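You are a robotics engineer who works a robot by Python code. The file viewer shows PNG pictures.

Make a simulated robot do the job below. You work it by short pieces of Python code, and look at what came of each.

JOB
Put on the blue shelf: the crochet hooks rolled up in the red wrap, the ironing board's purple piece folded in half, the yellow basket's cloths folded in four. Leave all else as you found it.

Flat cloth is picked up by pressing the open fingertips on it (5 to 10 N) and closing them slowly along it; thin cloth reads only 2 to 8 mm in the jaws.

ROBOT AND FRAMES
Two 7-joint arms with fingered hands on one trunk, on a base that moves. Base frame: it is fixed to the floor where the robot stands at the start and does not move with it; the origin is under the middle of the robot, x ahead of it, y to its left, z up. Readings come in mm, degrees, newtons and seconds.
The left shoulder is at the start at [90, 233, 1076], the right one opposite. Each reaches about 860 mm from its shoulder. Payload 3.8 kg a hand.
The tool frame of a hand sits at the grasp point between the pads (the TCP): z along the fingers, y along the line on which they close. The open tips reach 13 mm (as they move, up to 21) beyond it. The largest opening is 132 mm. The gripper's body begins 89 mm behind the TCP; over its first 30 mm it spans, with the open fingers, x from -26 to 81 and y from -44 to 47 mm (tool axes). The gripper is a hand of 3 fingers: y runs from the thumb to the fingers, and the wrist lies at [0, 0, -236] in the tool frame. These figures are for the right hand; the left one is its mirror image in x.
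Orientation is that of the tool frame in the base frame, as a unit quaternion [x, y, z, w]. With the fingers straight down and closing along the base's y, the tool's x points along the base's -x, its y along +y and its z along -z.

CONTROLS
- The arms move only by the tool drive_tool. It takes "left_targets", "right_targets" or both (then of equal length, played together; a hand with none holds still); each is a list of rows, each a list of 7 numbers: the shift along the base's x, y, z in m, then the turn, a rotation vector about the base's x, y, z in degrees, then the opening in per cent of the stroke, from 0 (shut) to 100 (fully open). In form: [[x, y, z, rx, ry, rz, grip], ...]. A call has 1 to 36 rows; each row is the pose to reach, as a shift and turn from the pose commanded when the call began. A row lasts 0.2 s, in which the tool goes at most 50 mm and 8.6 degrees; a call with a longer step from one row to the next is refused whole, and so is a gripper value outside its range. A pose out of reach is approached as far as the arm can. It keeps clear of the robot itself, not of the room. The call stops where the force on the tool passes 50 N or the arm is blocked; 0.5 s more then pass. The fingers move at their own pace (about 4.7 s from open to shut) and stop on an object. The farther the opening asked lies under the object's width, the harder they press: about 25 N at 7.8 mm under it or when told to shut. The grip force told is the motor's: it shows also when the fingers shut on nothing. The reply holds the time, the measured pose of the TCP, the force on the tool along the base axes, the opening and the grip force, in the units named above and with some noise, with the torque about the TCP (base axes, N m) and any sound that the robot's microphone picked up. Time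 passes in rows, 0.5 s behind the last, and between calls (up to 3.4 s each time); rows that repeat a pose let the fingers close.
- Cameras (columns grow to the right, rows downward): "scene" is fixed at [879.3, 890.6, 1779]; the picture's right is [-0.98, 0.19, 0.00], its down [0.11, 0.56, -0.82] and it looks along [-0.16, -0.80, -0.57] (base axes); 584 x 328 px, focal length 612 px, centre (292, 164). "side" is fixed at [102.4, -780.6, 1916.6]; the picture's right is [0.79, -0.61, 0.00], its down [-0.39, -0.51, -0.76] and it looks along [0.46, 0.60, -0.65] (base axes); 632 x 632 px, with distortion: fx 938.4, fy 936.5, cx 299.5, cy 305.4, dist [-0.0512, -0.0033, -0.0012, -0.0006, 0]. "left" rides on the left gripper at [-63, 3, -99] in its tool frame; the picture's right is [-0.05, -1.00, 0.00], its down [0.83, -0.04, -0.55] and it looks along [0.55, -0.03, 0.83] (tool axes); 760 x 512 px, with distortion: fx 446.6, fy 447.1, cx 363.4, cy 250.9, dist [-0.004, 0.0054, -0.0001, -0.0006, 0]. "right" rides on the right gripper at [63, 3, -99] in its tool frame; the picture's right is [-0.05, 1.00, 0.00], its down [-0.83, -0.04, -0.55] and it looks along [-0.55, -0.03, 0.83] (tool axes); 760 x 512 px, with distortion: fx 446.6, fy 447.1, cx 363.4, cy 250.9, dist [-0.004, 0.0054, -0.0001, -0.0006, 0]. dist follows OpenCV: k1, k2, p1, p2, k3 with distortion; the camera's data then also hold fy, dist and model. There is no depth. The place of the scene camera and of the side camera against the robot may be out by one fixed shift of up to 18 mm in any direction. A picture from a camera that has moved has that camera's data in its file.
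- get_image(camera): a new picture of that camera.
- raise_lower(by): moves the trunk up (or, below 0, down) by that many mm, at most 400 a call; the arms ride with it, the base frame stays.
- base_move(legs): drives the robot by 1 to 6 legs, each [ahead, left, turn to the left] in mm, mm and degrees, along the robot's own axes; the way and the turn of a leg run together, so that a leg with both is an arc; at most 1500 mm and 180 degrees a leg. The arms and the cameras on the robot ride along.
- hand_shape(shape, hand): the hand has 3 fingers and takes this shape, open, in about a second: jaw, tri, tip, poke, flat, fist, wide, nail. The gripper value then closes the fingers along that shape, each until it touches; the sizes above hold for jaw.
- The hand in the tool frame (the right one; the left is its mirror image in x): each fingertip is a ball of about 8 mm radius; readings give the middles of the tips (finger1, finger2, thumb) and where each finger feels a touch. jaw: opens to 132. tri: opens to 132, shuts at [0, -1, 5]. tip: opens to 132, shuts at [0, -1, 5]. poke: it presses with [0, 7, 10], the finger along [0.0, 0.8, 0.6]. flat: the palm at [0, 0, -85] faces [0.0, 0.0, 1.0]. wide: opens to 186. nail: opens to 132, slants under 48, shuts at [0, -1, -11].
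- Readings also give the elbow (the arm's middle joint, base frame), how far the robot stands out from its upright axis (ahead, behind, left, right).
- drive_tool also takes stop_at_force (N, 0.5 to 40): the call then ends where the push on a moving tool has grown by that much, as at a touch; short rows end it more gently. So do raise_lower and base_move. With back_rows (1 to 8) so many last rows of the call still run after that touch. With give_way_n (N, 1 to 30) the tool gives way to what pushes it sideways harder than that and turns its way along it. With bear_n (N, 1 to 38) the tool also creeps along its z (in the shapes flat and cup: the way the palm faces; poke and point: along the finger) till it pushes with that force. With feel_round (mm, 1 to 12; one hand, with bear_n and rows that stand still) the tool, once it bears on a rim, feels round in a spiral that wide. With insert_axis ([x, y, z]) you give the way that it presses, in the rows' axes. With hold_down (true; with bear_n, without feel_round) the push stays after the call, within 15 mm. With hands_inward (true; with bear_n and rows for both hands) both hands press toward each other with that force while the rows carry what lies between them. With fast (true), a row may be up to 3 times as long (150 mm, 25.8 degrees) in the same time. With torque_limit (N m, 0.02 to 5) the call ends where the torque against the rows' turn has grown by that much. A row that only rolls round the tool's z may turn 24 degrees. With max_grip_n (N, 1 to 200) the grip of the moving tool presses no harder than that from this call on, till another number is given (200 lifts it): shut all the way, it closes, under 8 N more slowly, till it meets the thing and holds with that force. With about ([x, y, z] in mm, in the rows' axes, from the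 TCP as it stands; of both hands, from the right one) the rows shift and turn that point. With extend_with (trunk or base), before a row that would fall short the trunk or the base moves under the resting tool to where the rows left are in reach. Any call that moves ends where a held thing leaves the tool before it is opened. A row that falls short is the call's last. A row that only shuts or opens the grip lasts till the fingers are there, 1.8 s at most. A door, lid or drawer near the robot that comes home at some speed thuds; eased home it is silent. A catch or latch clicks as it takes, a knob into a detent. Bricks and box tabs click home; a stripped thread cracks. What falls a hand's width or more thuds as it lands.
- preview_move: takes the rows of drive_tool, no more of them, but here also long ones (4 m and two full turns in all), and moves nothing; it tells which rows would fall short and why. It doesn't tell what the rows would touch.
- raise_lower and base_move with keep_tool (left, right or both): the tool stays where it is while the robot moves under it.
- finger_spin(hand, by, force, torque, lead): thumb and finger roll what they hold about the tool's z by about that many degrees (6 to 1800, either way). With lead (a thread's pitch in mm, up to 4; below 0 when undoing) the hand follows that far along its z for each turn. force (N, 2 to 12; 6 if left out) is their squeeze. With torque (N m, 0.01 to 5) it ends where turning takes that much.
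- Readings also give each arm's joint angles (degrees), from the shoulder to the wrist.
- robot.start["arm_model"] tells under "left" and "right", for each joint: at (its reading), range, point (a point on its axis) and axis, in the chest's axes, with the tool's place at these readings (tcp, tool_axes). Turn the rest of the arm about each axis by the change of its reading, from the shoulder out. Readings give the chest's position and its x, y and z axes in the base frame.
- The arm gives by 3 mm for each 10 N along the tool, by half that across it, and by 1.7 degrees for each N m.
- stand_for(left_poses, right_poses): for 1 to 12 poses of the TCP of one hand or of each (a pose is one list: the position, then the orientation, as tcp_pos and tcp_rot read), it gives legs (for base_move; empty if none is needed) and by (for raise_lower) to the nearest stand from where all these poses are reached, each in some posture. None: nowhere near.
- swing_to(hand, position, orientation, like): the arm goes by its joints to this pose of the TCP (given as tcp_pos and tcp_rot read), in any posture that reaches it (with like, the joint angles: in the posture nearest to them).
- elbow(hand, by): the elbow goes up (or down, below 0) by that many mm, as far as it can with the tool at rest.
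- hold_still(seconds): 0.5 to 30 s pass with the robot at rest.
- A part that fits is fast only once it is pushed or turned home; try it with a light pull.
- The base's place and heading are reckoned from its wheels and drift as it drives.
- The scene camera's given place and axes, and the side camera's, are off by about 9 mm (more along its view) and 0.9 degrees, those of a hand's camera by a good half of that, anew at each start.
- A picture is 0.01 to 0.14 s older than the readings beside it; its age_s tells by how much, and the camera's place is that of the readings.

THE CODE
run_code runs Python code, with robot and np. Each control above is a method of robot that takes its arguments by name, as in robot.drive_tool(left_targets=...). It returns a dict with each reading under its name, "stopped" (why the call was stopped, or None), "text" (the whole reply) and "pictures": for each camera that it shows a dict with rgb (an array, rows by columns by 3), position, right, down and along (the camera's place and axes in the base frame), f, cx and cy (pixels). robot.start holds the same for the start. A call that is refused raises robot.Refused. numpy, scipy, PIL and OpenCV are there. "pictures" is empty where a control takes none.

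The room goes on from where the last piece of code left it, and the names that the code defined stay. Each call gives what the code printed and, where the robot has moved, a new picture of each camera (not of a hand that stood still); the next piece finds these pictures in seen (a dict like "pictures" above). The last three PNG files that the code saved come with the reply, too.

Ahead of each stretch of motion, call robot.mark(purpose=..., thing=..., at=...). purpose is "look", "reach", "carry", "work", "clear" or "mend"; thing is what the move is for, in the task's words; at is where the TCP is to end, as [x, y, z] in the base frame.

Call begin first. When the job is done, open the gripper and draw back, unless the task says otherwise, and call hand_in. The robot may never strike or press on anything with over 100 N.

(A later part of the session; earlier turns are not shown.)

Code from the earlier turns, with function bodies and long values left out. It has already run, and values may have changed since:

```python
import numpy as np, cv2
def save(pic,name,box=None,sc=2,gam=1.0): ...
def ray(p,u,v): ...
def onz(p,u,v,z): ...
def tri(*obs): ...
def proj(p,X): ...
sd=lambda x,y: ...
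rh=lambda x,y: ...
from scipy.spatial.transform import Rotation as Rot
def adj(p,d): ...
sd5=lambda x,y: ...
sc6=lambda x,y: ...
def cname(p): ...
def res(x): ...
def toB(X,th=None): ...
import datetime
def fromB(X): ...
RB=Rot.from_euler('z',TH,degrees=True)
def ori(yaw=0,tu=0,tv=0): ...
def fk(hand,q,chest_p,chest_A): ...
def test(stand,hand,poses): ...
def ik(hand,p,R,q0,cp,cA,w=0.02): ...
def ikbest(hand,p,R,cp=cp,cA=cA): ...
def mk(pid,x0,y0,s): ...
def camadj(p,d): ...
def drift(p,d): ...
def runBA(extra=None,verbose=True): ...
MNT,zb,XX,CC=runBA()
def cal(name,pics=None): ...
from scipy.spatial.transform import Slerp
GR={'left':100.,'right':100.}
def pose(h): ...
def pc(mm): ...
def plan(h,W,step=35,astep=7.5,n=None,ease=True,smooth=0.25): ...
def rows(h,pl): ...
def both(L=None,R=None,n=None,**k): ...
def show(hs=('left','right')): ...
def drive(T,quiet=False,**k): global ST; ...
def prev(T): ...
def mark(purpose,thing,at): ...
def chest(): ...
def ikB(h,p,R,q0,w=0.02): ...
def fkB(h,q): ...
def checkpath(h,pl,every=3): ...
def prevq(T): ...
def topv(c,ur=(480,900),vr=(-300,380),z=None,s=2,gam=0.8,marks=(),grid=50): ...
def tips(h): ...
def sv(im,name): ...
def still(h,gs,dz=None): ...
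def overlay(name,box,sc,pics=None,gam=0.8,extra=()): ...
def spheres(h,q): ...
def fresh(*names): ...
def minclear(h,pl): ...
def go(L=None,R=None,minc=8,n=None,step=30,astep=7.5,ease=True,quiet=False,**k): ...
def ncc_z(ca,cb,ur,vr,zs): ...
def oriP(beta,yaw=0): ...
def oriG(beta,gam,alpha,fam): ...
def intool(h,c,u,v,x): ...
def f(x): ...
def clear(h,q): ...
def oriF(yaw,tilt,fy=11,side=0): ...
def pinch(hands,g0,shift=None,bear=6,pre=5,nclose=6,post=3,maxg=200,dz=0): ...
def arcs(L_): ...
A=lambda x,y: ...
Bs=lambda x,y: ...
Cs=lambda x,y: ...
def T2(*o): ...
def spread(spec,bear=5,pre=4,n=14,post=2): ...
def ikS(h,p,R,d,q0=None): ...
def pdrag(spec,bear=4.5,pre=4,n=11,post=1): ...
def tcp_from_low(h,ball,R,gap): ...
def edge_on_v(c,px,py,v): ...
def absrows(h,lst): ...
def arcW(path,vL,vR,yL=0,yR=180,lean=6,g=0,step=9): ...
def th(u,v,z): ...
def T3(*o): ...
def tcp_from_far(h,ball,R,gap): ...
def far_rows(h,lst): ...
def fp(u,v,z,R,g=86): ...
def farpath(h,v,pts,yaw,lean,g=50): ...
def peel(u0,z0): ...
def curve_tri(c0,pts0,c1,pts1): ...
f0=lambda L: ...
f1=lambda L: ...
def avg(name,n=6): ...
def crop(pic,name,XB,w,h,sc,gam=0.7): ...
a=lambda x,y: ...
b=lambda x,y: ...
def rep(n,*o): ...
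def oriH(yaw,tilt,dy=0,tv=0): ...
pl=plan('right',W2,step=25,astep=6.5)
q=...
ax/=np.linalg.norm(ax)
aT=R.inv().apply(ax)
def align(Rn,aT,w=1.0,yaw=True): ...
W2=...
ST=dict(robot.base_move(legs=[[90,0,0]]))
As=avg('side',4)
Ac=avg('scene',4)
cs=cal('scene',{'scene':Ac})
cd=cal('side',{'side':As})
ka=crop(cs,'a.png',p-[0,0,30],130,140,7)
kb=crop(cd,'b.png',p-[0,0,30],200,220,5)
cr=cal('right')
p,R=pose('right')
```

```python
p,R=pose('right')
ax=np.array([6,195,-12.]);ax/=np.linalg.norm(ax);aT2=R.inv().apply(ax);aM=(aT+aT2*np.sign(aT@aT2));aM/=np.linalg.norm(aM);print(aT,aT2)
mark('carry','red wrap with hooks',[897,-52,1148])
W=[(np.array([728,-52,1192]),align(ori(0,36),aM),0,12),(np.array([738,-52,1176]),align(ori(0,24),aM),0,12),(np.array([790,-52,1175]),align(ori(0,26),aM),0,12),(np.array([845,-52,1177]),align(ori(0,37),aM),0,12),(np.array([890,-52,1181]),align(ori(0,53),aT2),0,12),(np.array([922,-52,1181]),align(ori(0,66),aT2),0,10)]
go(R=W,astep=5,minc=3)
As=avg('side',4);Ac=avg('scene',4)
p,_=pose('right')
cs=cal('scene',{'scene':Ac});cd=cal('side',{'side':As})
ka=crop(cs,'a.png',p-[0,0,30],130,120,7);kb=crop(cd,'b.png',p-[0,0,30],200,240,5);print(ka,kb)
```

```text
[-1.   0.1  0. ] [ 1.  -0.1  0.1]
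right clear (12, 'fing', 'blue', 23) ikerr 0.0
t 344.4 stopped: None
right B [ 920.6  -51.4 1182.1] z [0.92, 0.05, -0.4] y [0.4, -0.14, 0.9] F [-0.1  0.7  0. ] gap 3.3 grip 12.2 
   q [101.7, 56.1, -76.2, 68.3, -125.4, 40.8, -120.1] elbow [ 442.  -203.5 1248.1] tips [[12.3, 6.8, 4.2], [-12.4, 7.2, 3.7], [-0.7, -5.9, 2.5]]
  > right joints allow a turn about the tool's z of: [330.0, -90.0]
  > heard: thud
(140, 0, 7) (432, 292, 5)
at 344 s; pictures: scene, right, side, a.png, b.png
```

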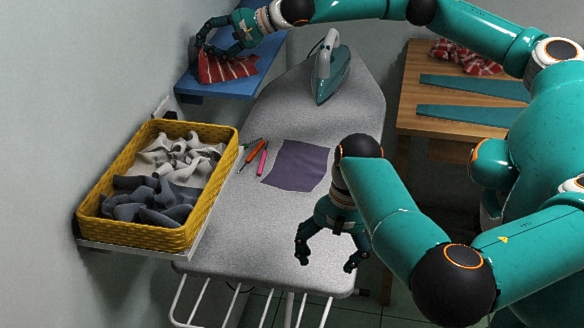

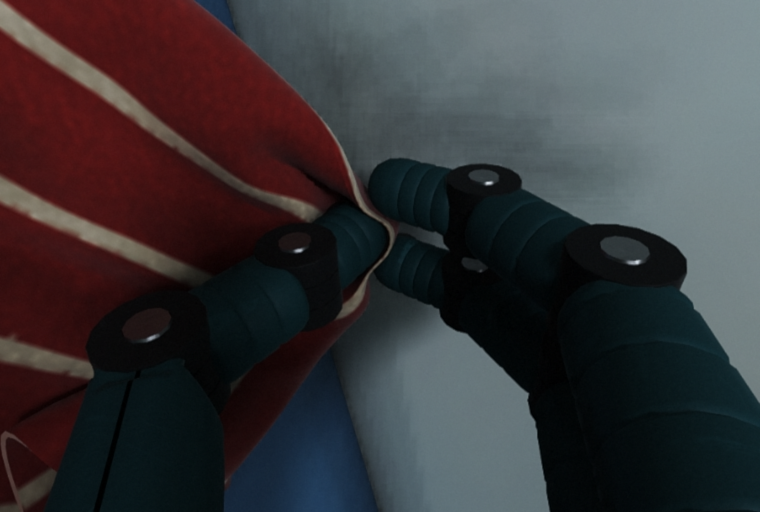

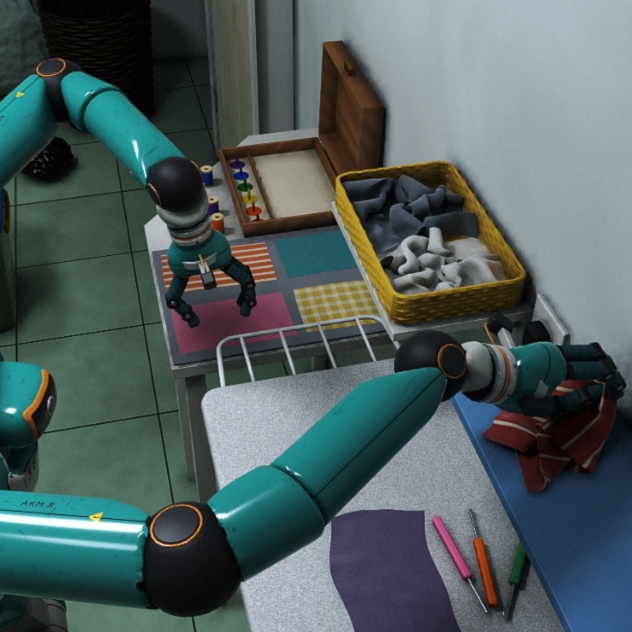

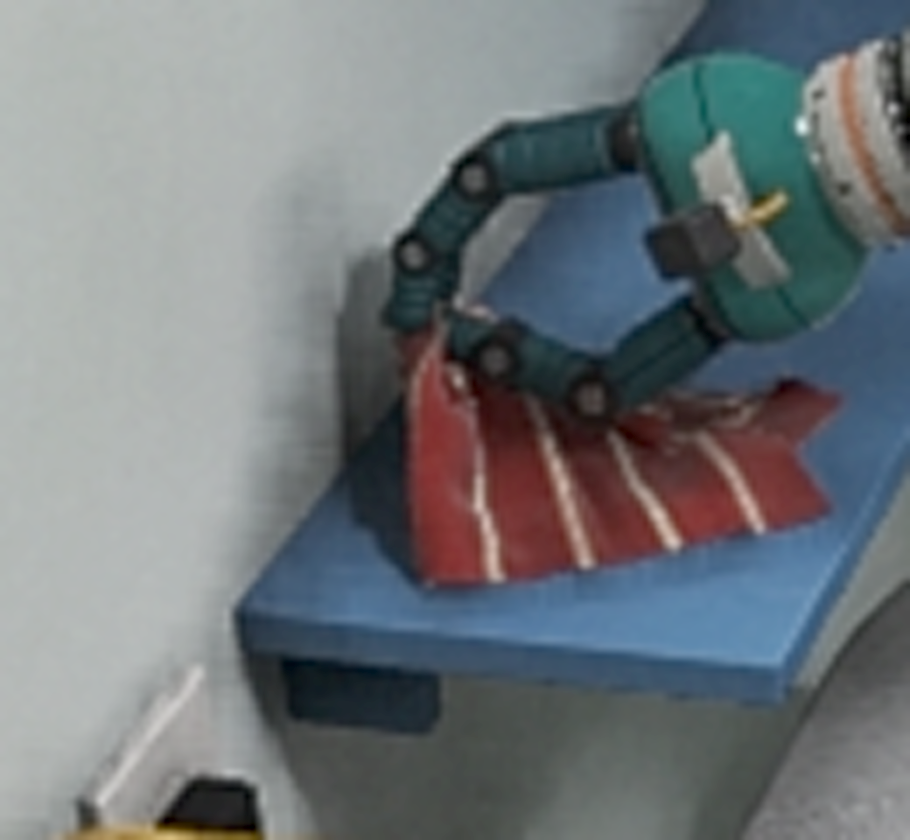

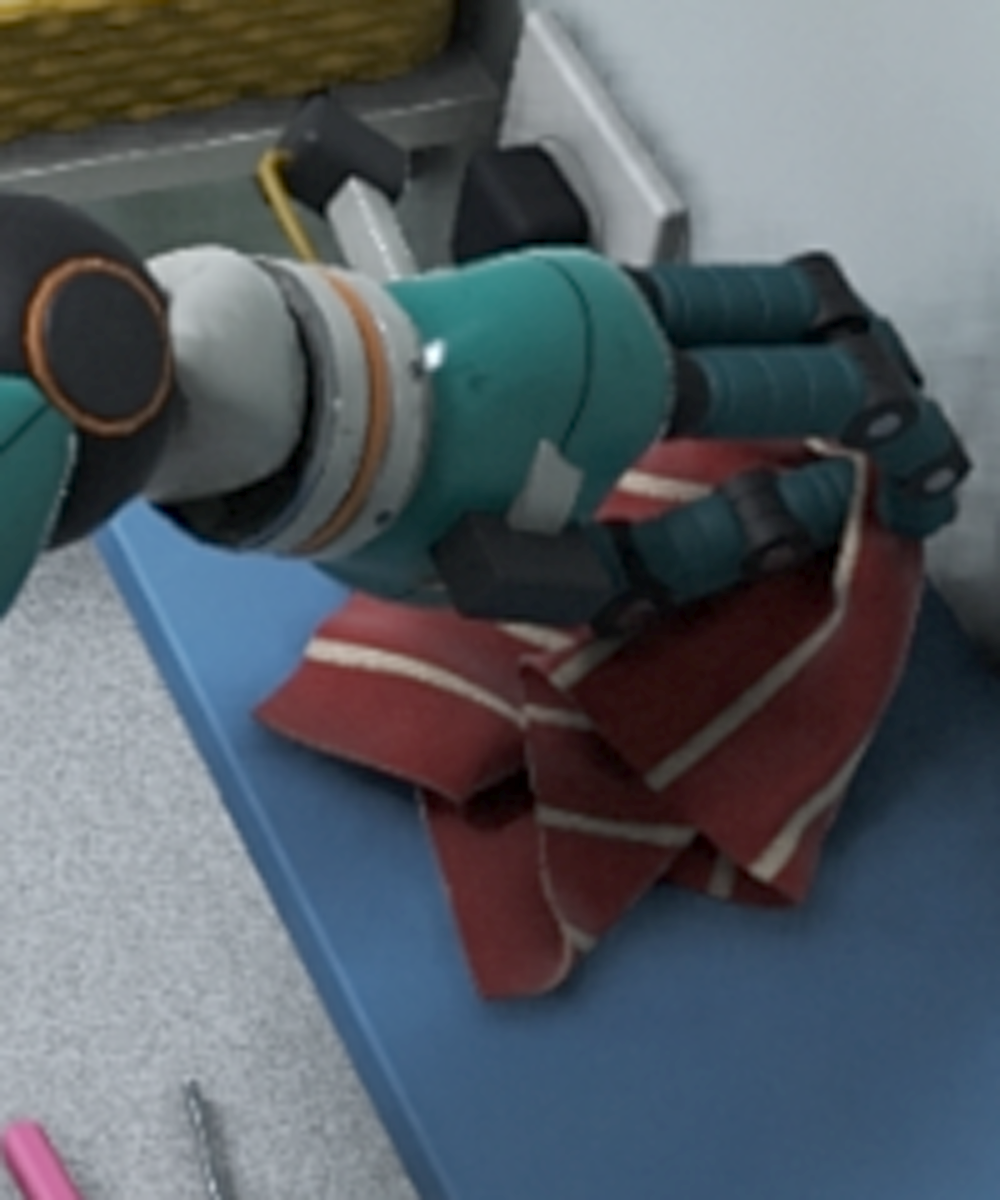

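```python
sv(np.hstack([topv(cd,ur=(600,920),vr=(-220,160),z=zb+6,s=2.2),topv(cs,ur=(600,920),vr=(-220,160),z=zb+6,s=2.2)]),'a.png')
save(As,'b.png',box=(410,490,560,632),sc=7,gam=0.7)
save(Ac,'c.png',box=(220,125,290,190),sc=13,gam=0.7)
print(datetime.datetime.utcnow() if hasattr(datetime,'datetime') else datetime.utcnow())
```

```text
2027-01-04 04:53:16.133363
at 344 s; pictures: a.png, b.png, c.png
```

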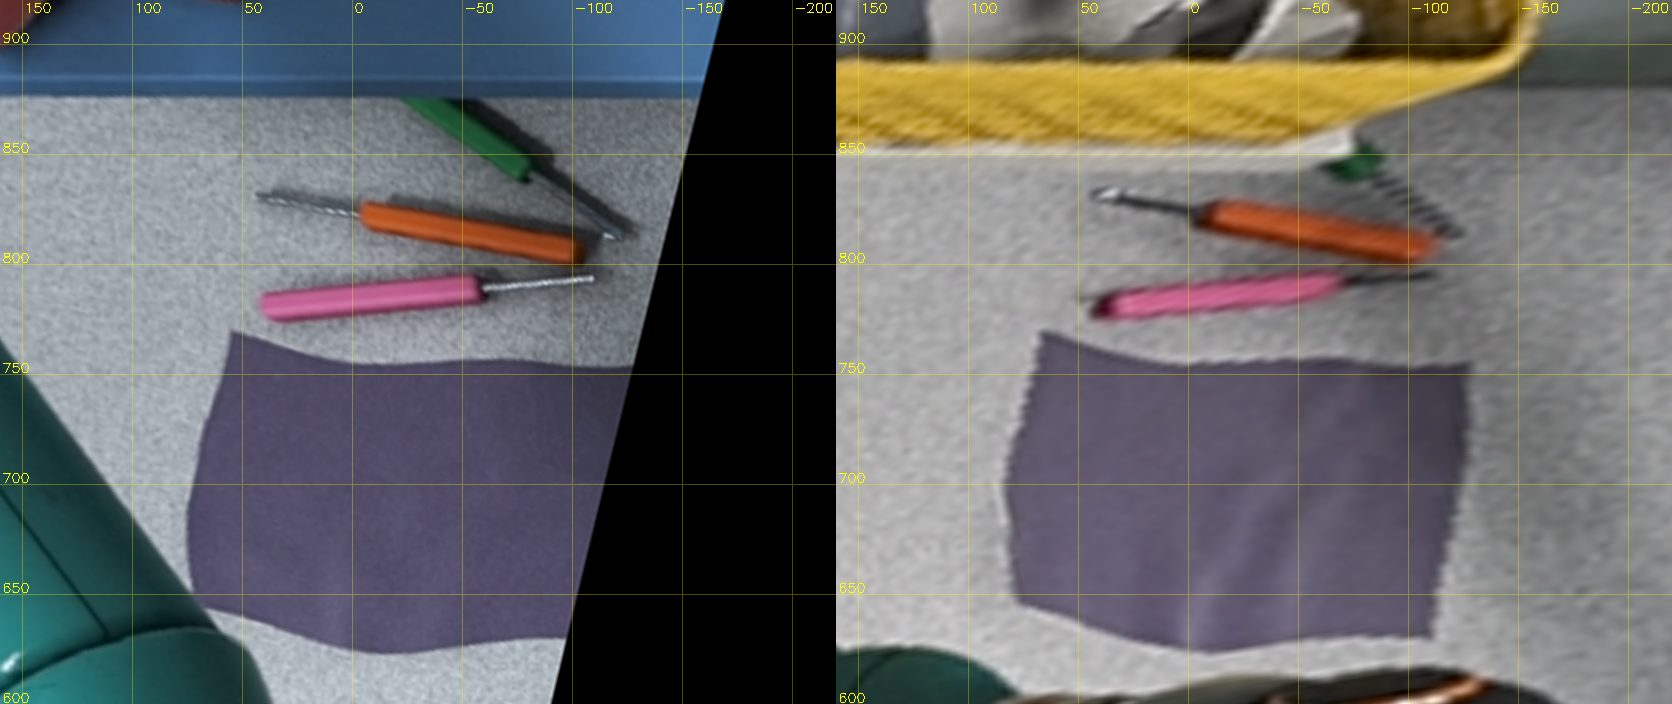

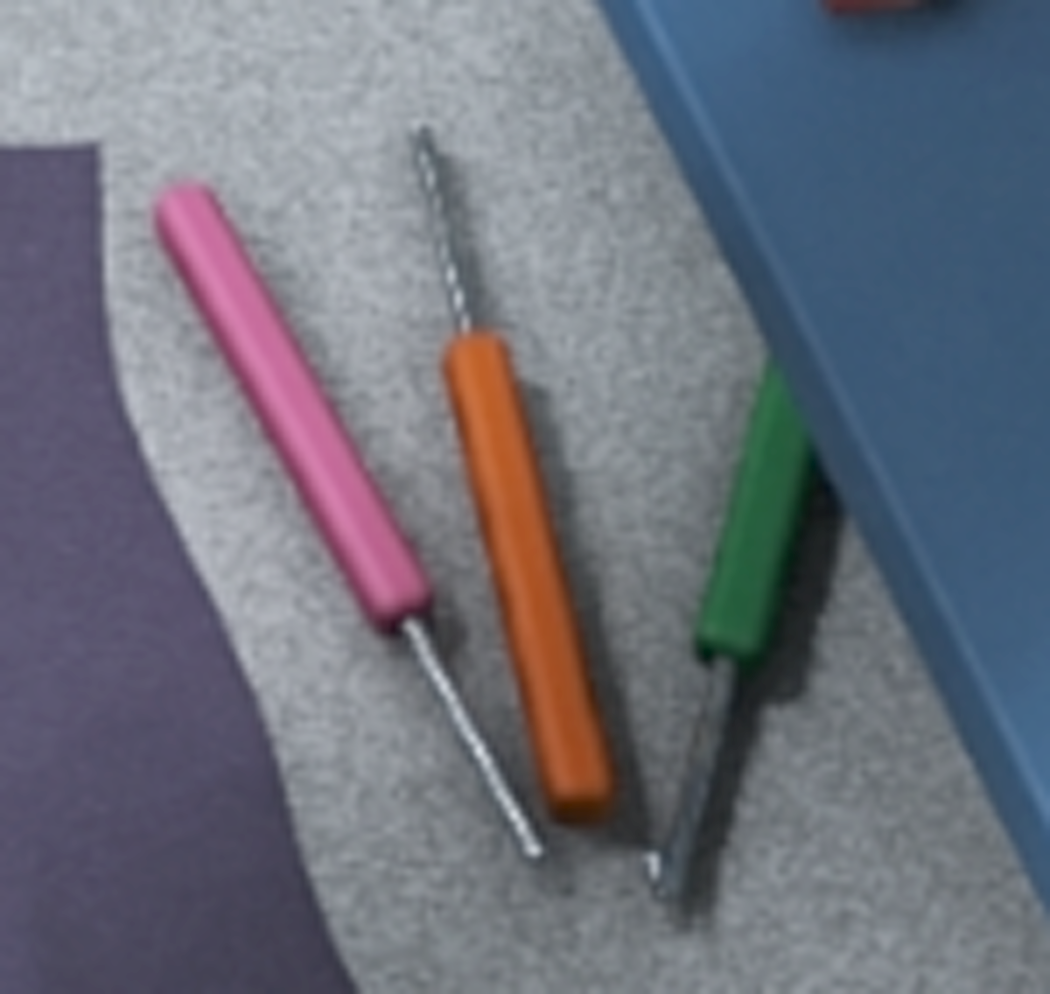

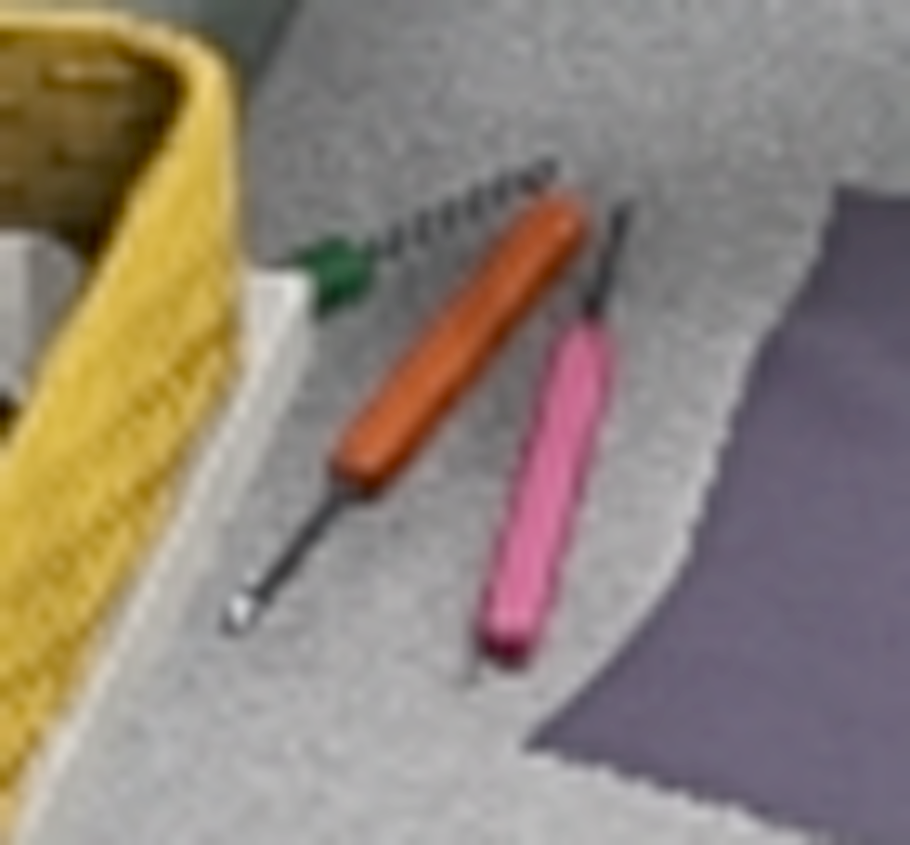

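```python
mark('mend','red wrap',[590,170,1110])
W=[(np.array([885,-48,1225]),ori(0,58),0),(np.array([800,-30,1255]),ori(0,45),0),(np.array([690,50,1215]),ori(0,28),0),(np.array([590,170,1110]),ori(0,10),0)]
go(R=W,step=28,astep=6,max_grip_n=25)
def look(XB,w1=140,w2=220,h1=None,h2=None,n=4,gam=0.7):
    global As,Ac,cs,cd,ka,kb
    As=avg('side',n);Ac=avg('scene',n)
    cs=cal('scene',{'scene':Ac});cd=cal('side',{'side':As})
    ka=crop(cs,'a.png',XB,w1,h1 or w1,int(1000/max(w1,h1 or w1)),gam);kb=crop(cd,'b.png',XB,w2,h2 or w2,max(int(1150/max(w2,h2 or w2)),2),gam)
p,_=pose('right');look(p-[0,0,90])
```

```text
right clear (24, 'fing', 'blue', 0) ikerr 0.0
t 348.7 stopped: None
right B [ 590.1  169.9 1109. ] z [0.17, -0.0, -0.99] y [0.99, 0.0, 0.17] F [-0.2  0.1 -0.2] gap 2.2 grip 25.1 
   q [117.8, 42.8, -75.6, 94.3, -77.5, 91.2, -103.3] elbow [ 456.9 -112.9 1312.9] tips [[12.5, 5.9, 3.9], [-12.1, 5.9, 4.4], [0.5, -4.6, 0.9]]
  > right joints allow a turn about the tool's z of: [310.0, -70.0]
at 350 s; pictures: scene, right, side, a.png, b.png
```

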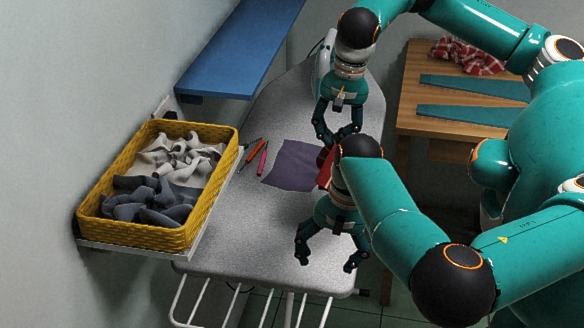

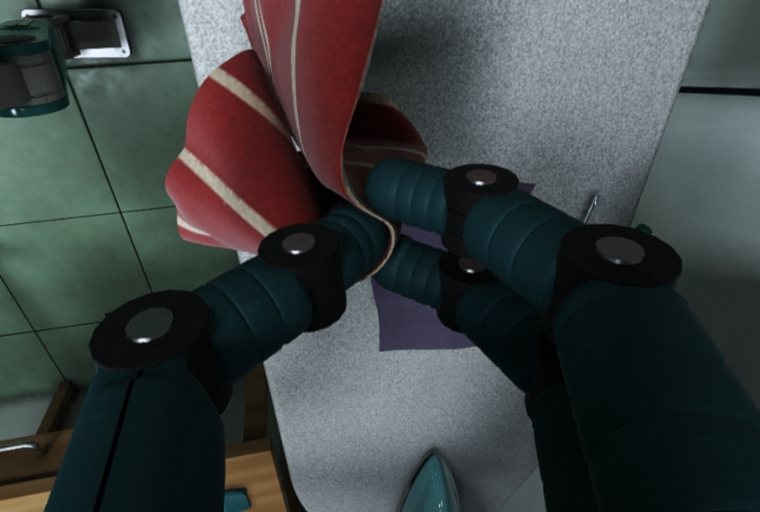

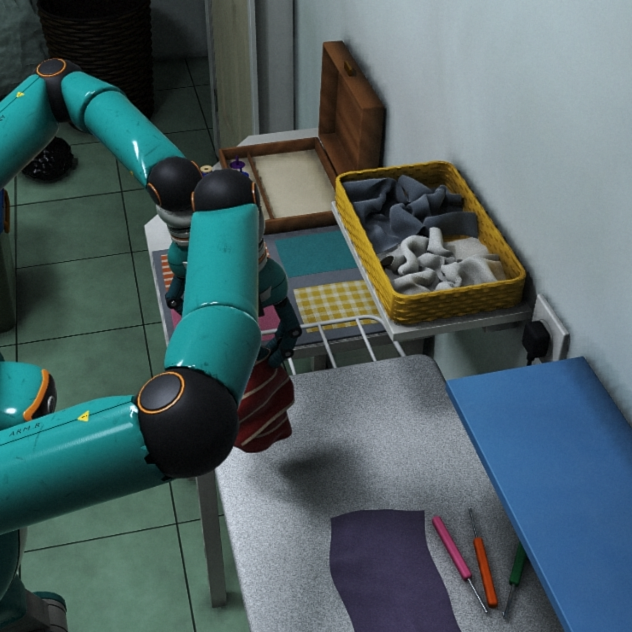

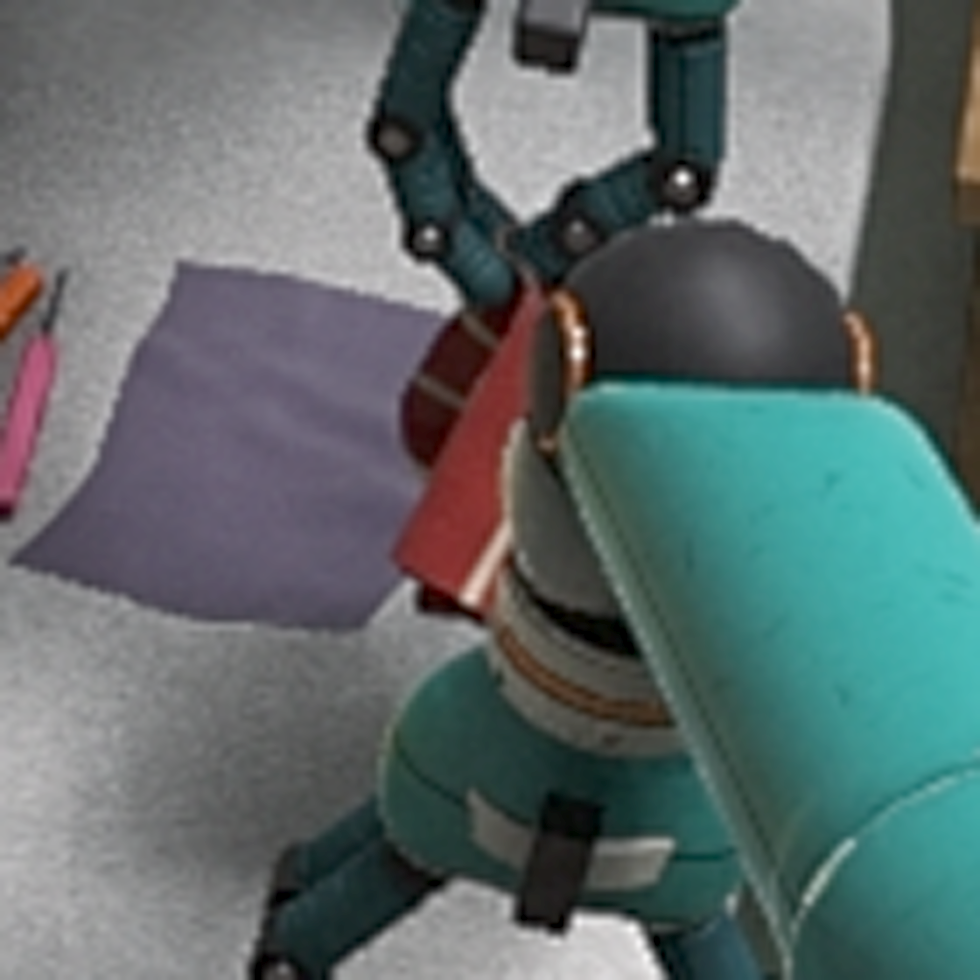

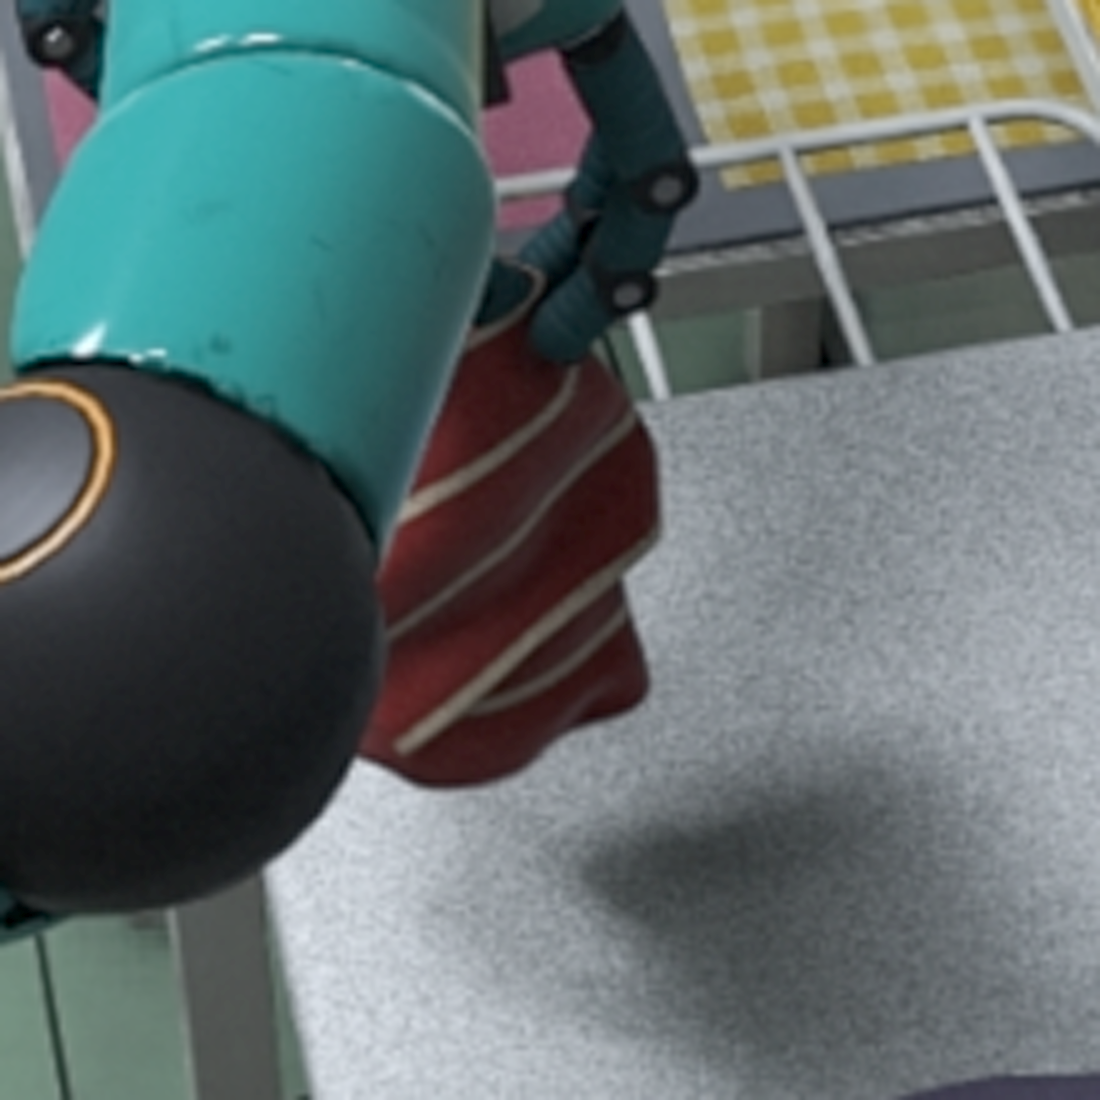

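```python
def zy(z,y):
    z=np.array(z,float);z/=np.linalg.norm(z);y=np.array(y,float);y-=z*(y@z);y/=np.linalg.norm(y)
    return Rot.from_matrix(np.stack([np.cross(y,z),y,z],1))
def hor(az,el,flip=False):
    """tool z toward azimuth az (from +u toward +v), elevation el; closing axis level; left: cam up with flip False, right: cam up with flip True"""
    a,e=np.radians([az,el]);z=[np.cos(a)*np.cos(e),np.sin(a)*np.cos(e),np.sin(e)];y=np.array([-np.sin(a),np.cos(a),0])
    return zy(z,-y if flip else y)
RL1=hor(-65,-15);print(RL1.as_matrix().round(2))
WL=[(np.array([530,335,1020]),RL1,pc(55))]
WR=[(np.array([592,170,1170]),ori(0,14),0)]
pl=plan('left',WL);q=np.array(ST['left_joint angles'])
for i in range(len(pl[0])): q,e=ikB('left',pl[0][i],pl[1][i],q)
print(np.round(q),e,fkB('left',q)[2][[3,5]].round())
mark('mend','red wrap',[530,335,1020])
go(L=WL,R=WR)
p,_=pose('right');look(p-[0,0,110])
```

```text
[[-0.1  0.9  0.4]
 [ 0.2  0.4 -0.9]
 [-1.   0.  -0.3]]
[  23.   88.  -28.  131.  -26.   14. -170.] 0.0036427986564808146 [[ 228.  748. 1150.]
 [ 434.  542. 1081.]]
left clear (144, 'fing', 'bshelf', 0) ikerr 0.0
right clear (127, 'fing', 'basket', 0) ikerr 0.0
t 352.4 stopped: None
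left B [ 530.2  335.5 1020. ] z [0.41, -0.88, -0.26] y [0.91, 0.42, 0.0] F [-1.8  1.4  0.8] gap 55.8 grip 0.0 
   q [24.0, 89.2, -30.0, 131.1, -22.7, 14.4, -173.6] elbow [ 229.8  747.6 1153.9] tips [[-10.9, 35.9, 5.2], [12.5, 35.5, 5.7], [0.3, -37.1, 4.0]]
right B [ 591.8  170.1 1170.4] z [0.24, 0.0, -0.97] y [0.97, -0.0, 0.24] F [-0.1  0.4 -0.1] gap 2.2 grip 24.9 
   q [123.0, 43.6, -72.9, 91.7, -76.6, 95.2, -104.3] elbow [ 444.5 -109.5 1342.3] tips [[12.5, 5.9, 3.9], [-12.1, 5.9, 4.4], [0.5, -4.6, 0.9]]
  > left joints allow a turn about the tool's z of: [40.0, -360.0]
  > right joints allow a turn about the tool's z of: [310.0, -70.0]
at 353 s; pictures: scene, right, left, side, a.png, b.png
```

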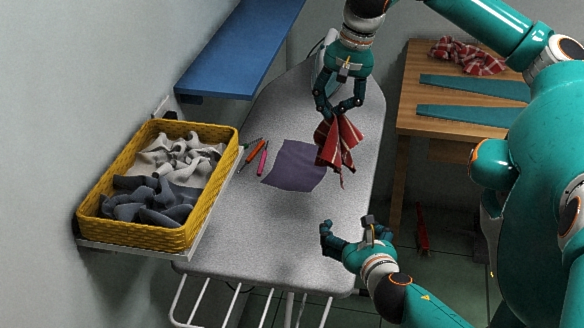

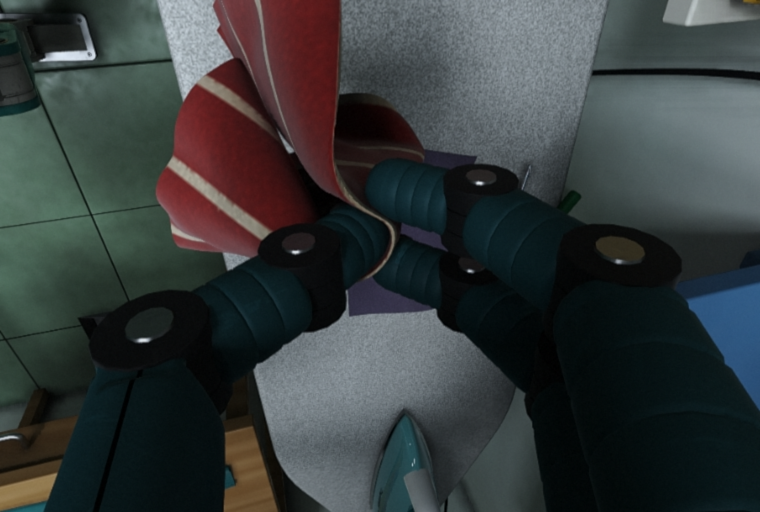

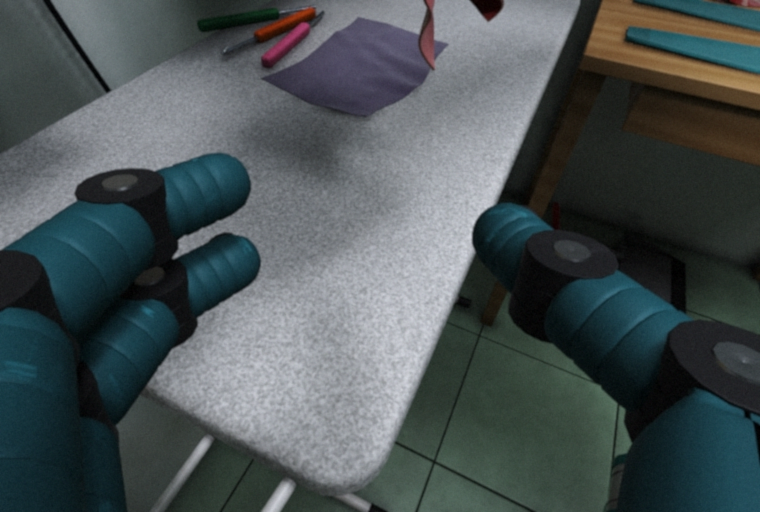

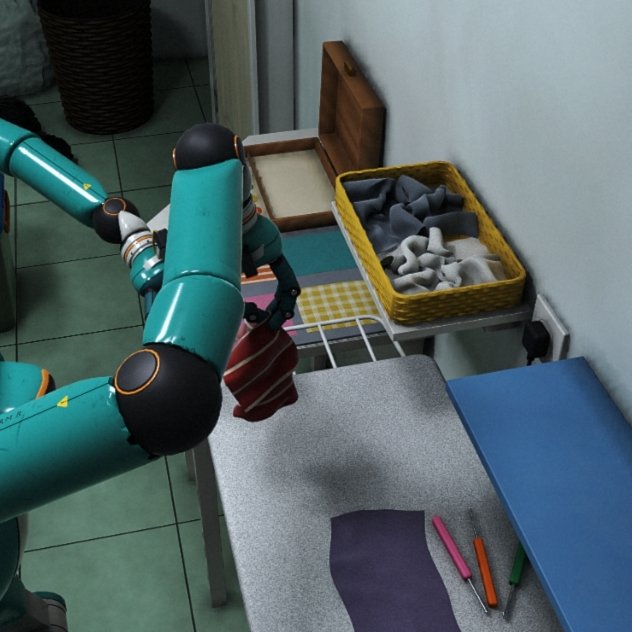

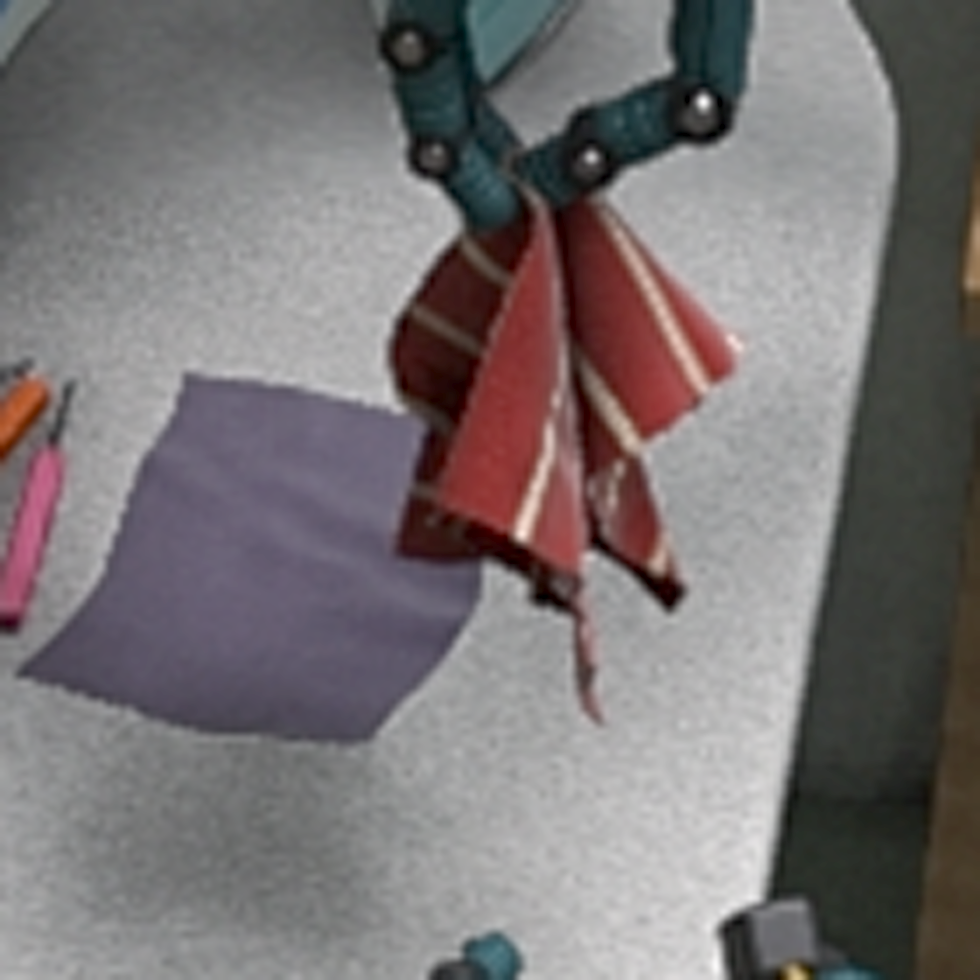

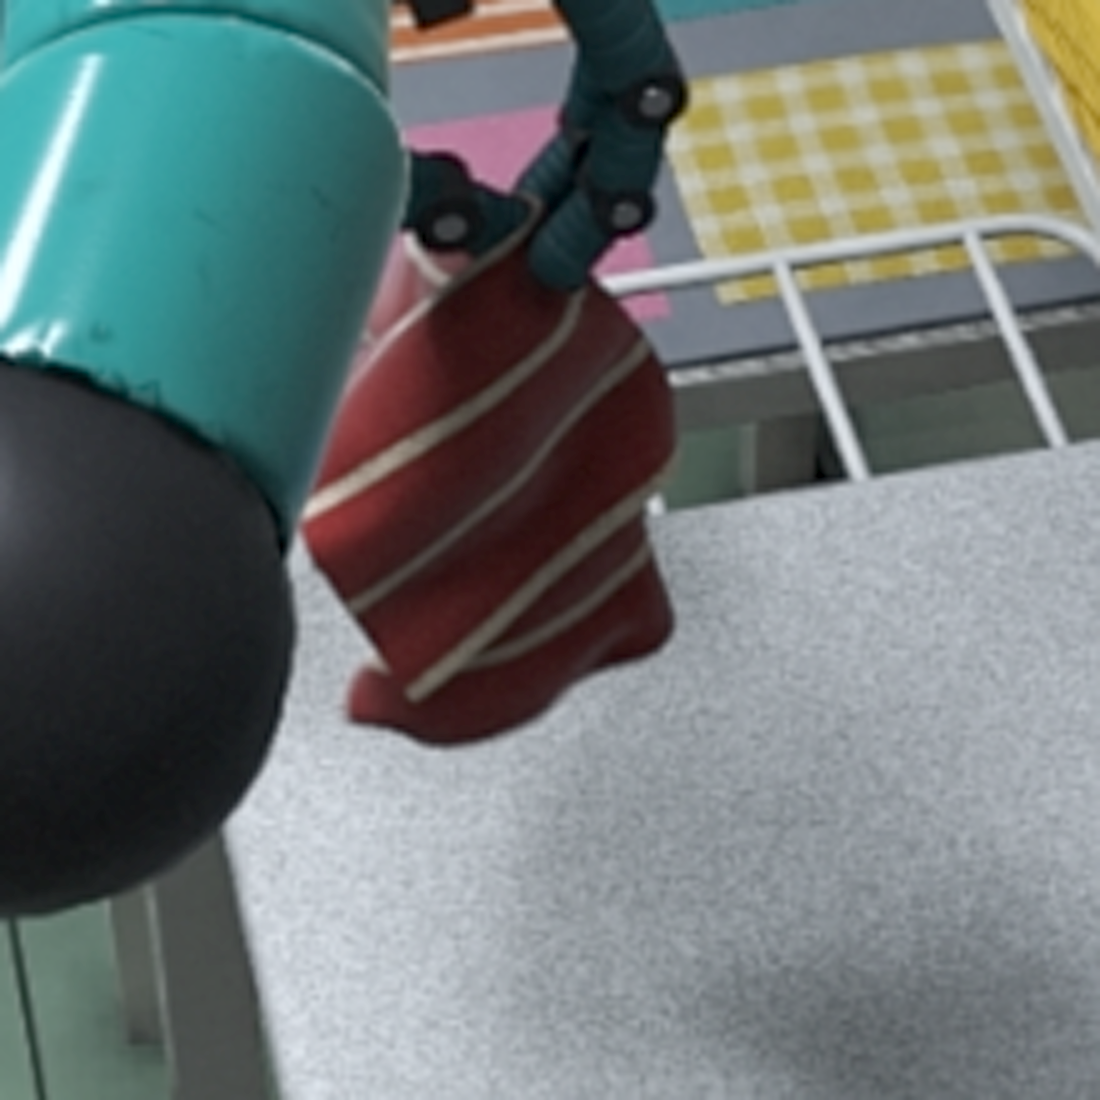

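```python
cl=cal('left');cr=cal('right')
save(cl,'a.png',box=(380,0,540,100),sc=7,gam=0.7)
print('tip',T3(a(601,722),(cl,433,70)))
print('2nd',T3(a(672,608),(cl,488,21)))
print('upper',T3(a(580,630),(cl,428,10)))
print('green ends',T3((cl,200,26),(cr,578,196)), toB(onz(cl,200,26,884)), toB(onz(cl,278,13,884)), toB(onz(cl,316,7,880)))
```

```text
tip (array([558.3, 183.3, 989.5]), [2.7, 2.7])
2nd (array([ 544. ,  135.5, 1000.2]), [2.1, 2.1])
upper (array([ 567.8,  174.1, 1014.9]), [3.5, 3.5])
green ends (array([925.2, -28.8, 858.2]), [3.0, 3.0]) [877.   17.5 884. ] [823.1 -57.8 884. ] [ 799.1 -106.5  880. ]
at 353 s; pictures: a.png
```

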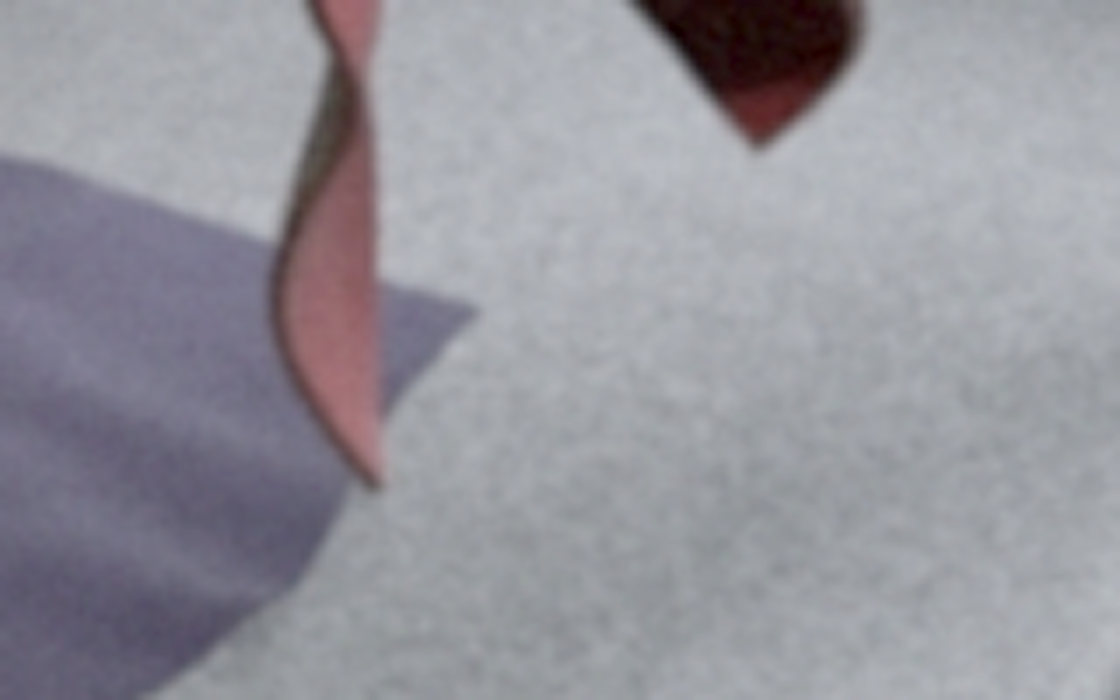

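```python
cl0=cl
RL1=hor(-71,-10);tg=np.array([560,181,1012.])
mark('reach','red wrap corner',tg)
go(L=[(tg-RL1.apply([0,0,62]),RL1,pc(42))],step=25)
cl=cal('left',fresh('left'))
save(cl,'a.png',box=(260,0,520,300),sc=4,gam=0.7)
```

```text
left clear (172, 'fing', 'bshelf', 5) ikerr 0.0
t 354.4 stopped: None
left B [ 539.6  237.9 1022.6] z [0.32, -0.93, -0.18] y [0.94, 0.33, -0.0] F [-1.3  1.5  1.1] gap 43.0 grip 0.2 
   q [46.5, 74.5, -50.6, 129.5, -52.7, 7.5, -146.5] elbow [ 311.1  712.1 1104.9] tips [[-12.6, 28.9, 4.7], [12.6, 28.7, 5.2], [0.2, -30.0, 4.6]]
  > left joints allow a turn about the tool's z of: [50.0, -360.0]
at 355 s; pictures: scene, left, side, a.png
```

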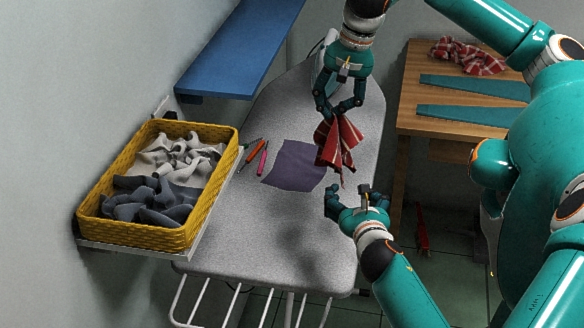

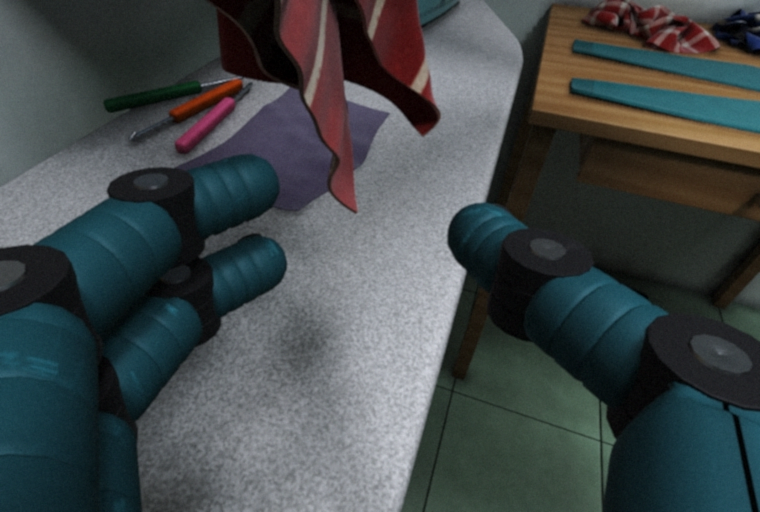

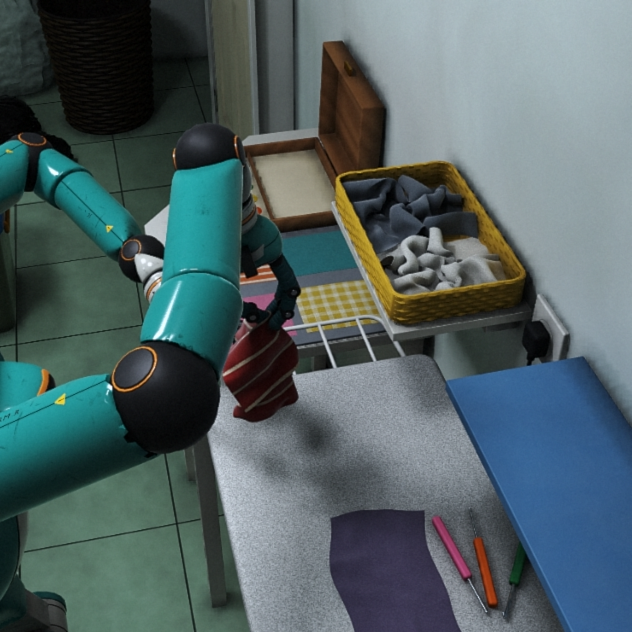

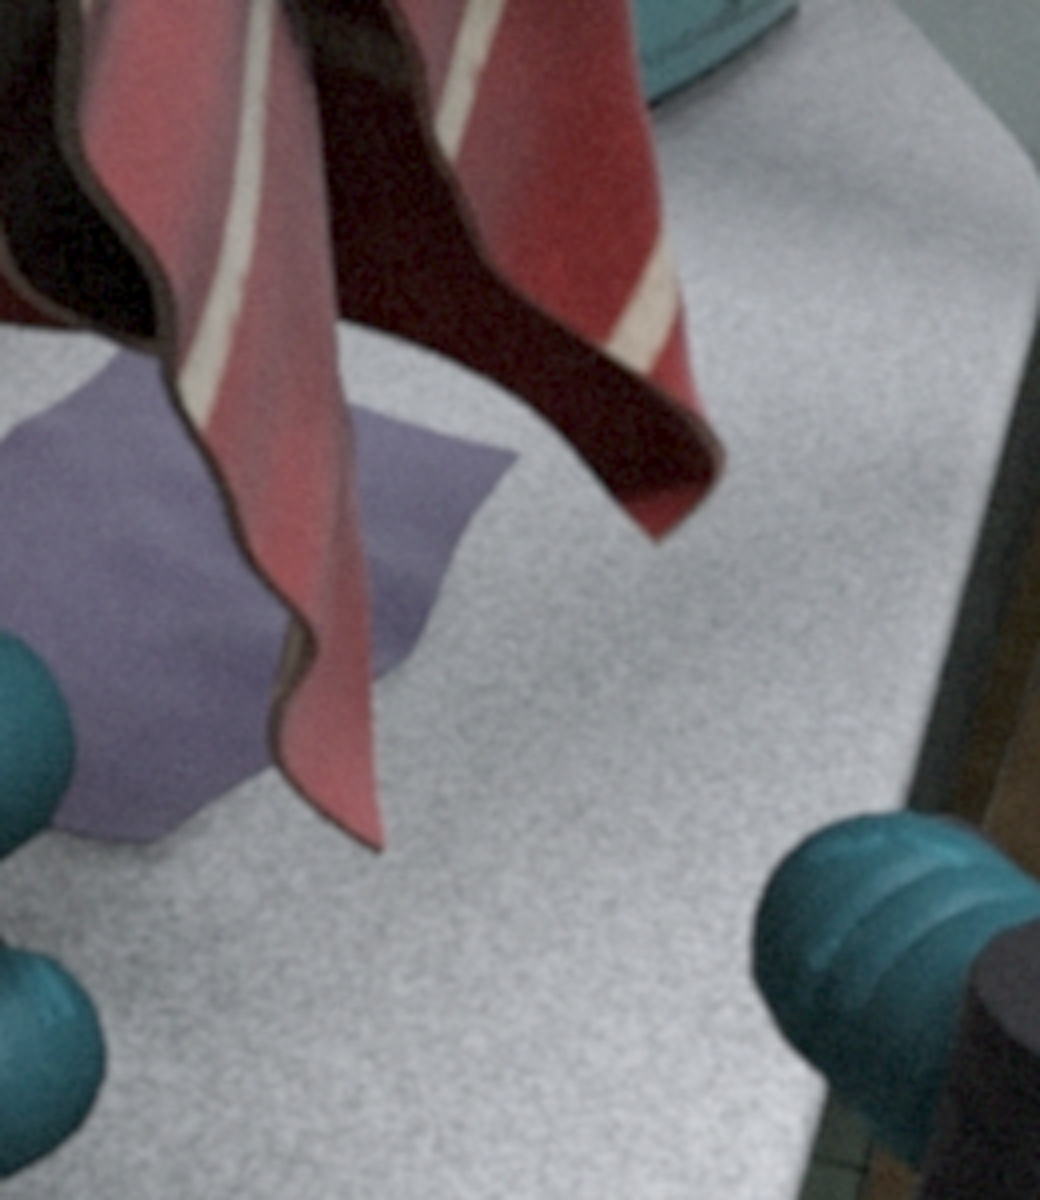

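```python
c1=lambda x,y:(cl,260+x/4,y/4); c0=lambda x,y:(cl0,380+x/7,y/7)
print('tip',T3(c1(382,851),c0(378,487)))
print('bulge',T3(c1(272,740),c0(274,300)))
print('kink',T3(c1(312,640),c0(355,75)))
print('2nd tip',T3(c1(659,542),c0(760,150)))
X=T3(c1(382,851),c0(378,487))[0]
p,R=pose('left');print('tip in tool',R.inv().apply(X-p))
```

```text
tip (array([ 553.9,  207.8, 1000.5]), [0.1, 0.1])
bulge (array([ 561.6,  213.5, 1013.8]), [0.3, 0.3])
kink (array([ 554.1,  225.6, 1032.6]), [0.4, 0.4])
2nd tip (array([ 541.6,  161.7, 1009.4]), [0.2, 0.2])
tip in tool [15.9  3.7 36.5]
at 355 s; pictures: none, as the robot has not moved
```

```python
def grab(h,tg,R,g0,n=4,maxg=25):
    p,R0=pose(h);aa=np.cumsum([0.5]+[1]*(n-2)+[0.5]);aa=aa/aa[-1]
    sl=Slerp([0,1],Rot.concatenate([R0,R]))
    lst=[(p+(tg-p)*a_,sl(a_),GR[h]+(pc(g0)-GR[h])*a_) for a_ in aa]+[(tg,R,0),(tg,R,0)]
    T={h+'_targets':absrows(h,lst)}
    t=robot.preview_move(**T)['text']
    if 'short' in t: raise RuntimeError(t)
    return drive(T,max_grip_n=maxg)
grab('left',np.array([555.5,205,1024.]),hor(-73,-8),30)
```

```text
t 357.8 stopped: None
left B [ 555.7  205.5 1023.7] z [0.29, -0.95, -0.14] y [0.96, 0.29, 0.01] F [-1.2  1.7  1.1] gap 0.0 grip 24.9 
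   q [50.2, 67.1, -52.5, 124.3, -54.6, 8.9, -146.9] elbow [ 338.8  688.1 1081.1] tips [[-12.3, 3.6, 5.7], [12.3, 2.4, 6.4], [-0.2, -5.0, 5.0]]
  > left_mean force: [-0.56, 2.06, 1.03]
  > right_mean force: [-0.03, 0.26, -0.15]
  > left joints allow a turn about the tool's z of: [40.0, -360.0]
at 358 s; pictures: scene, left, side
```

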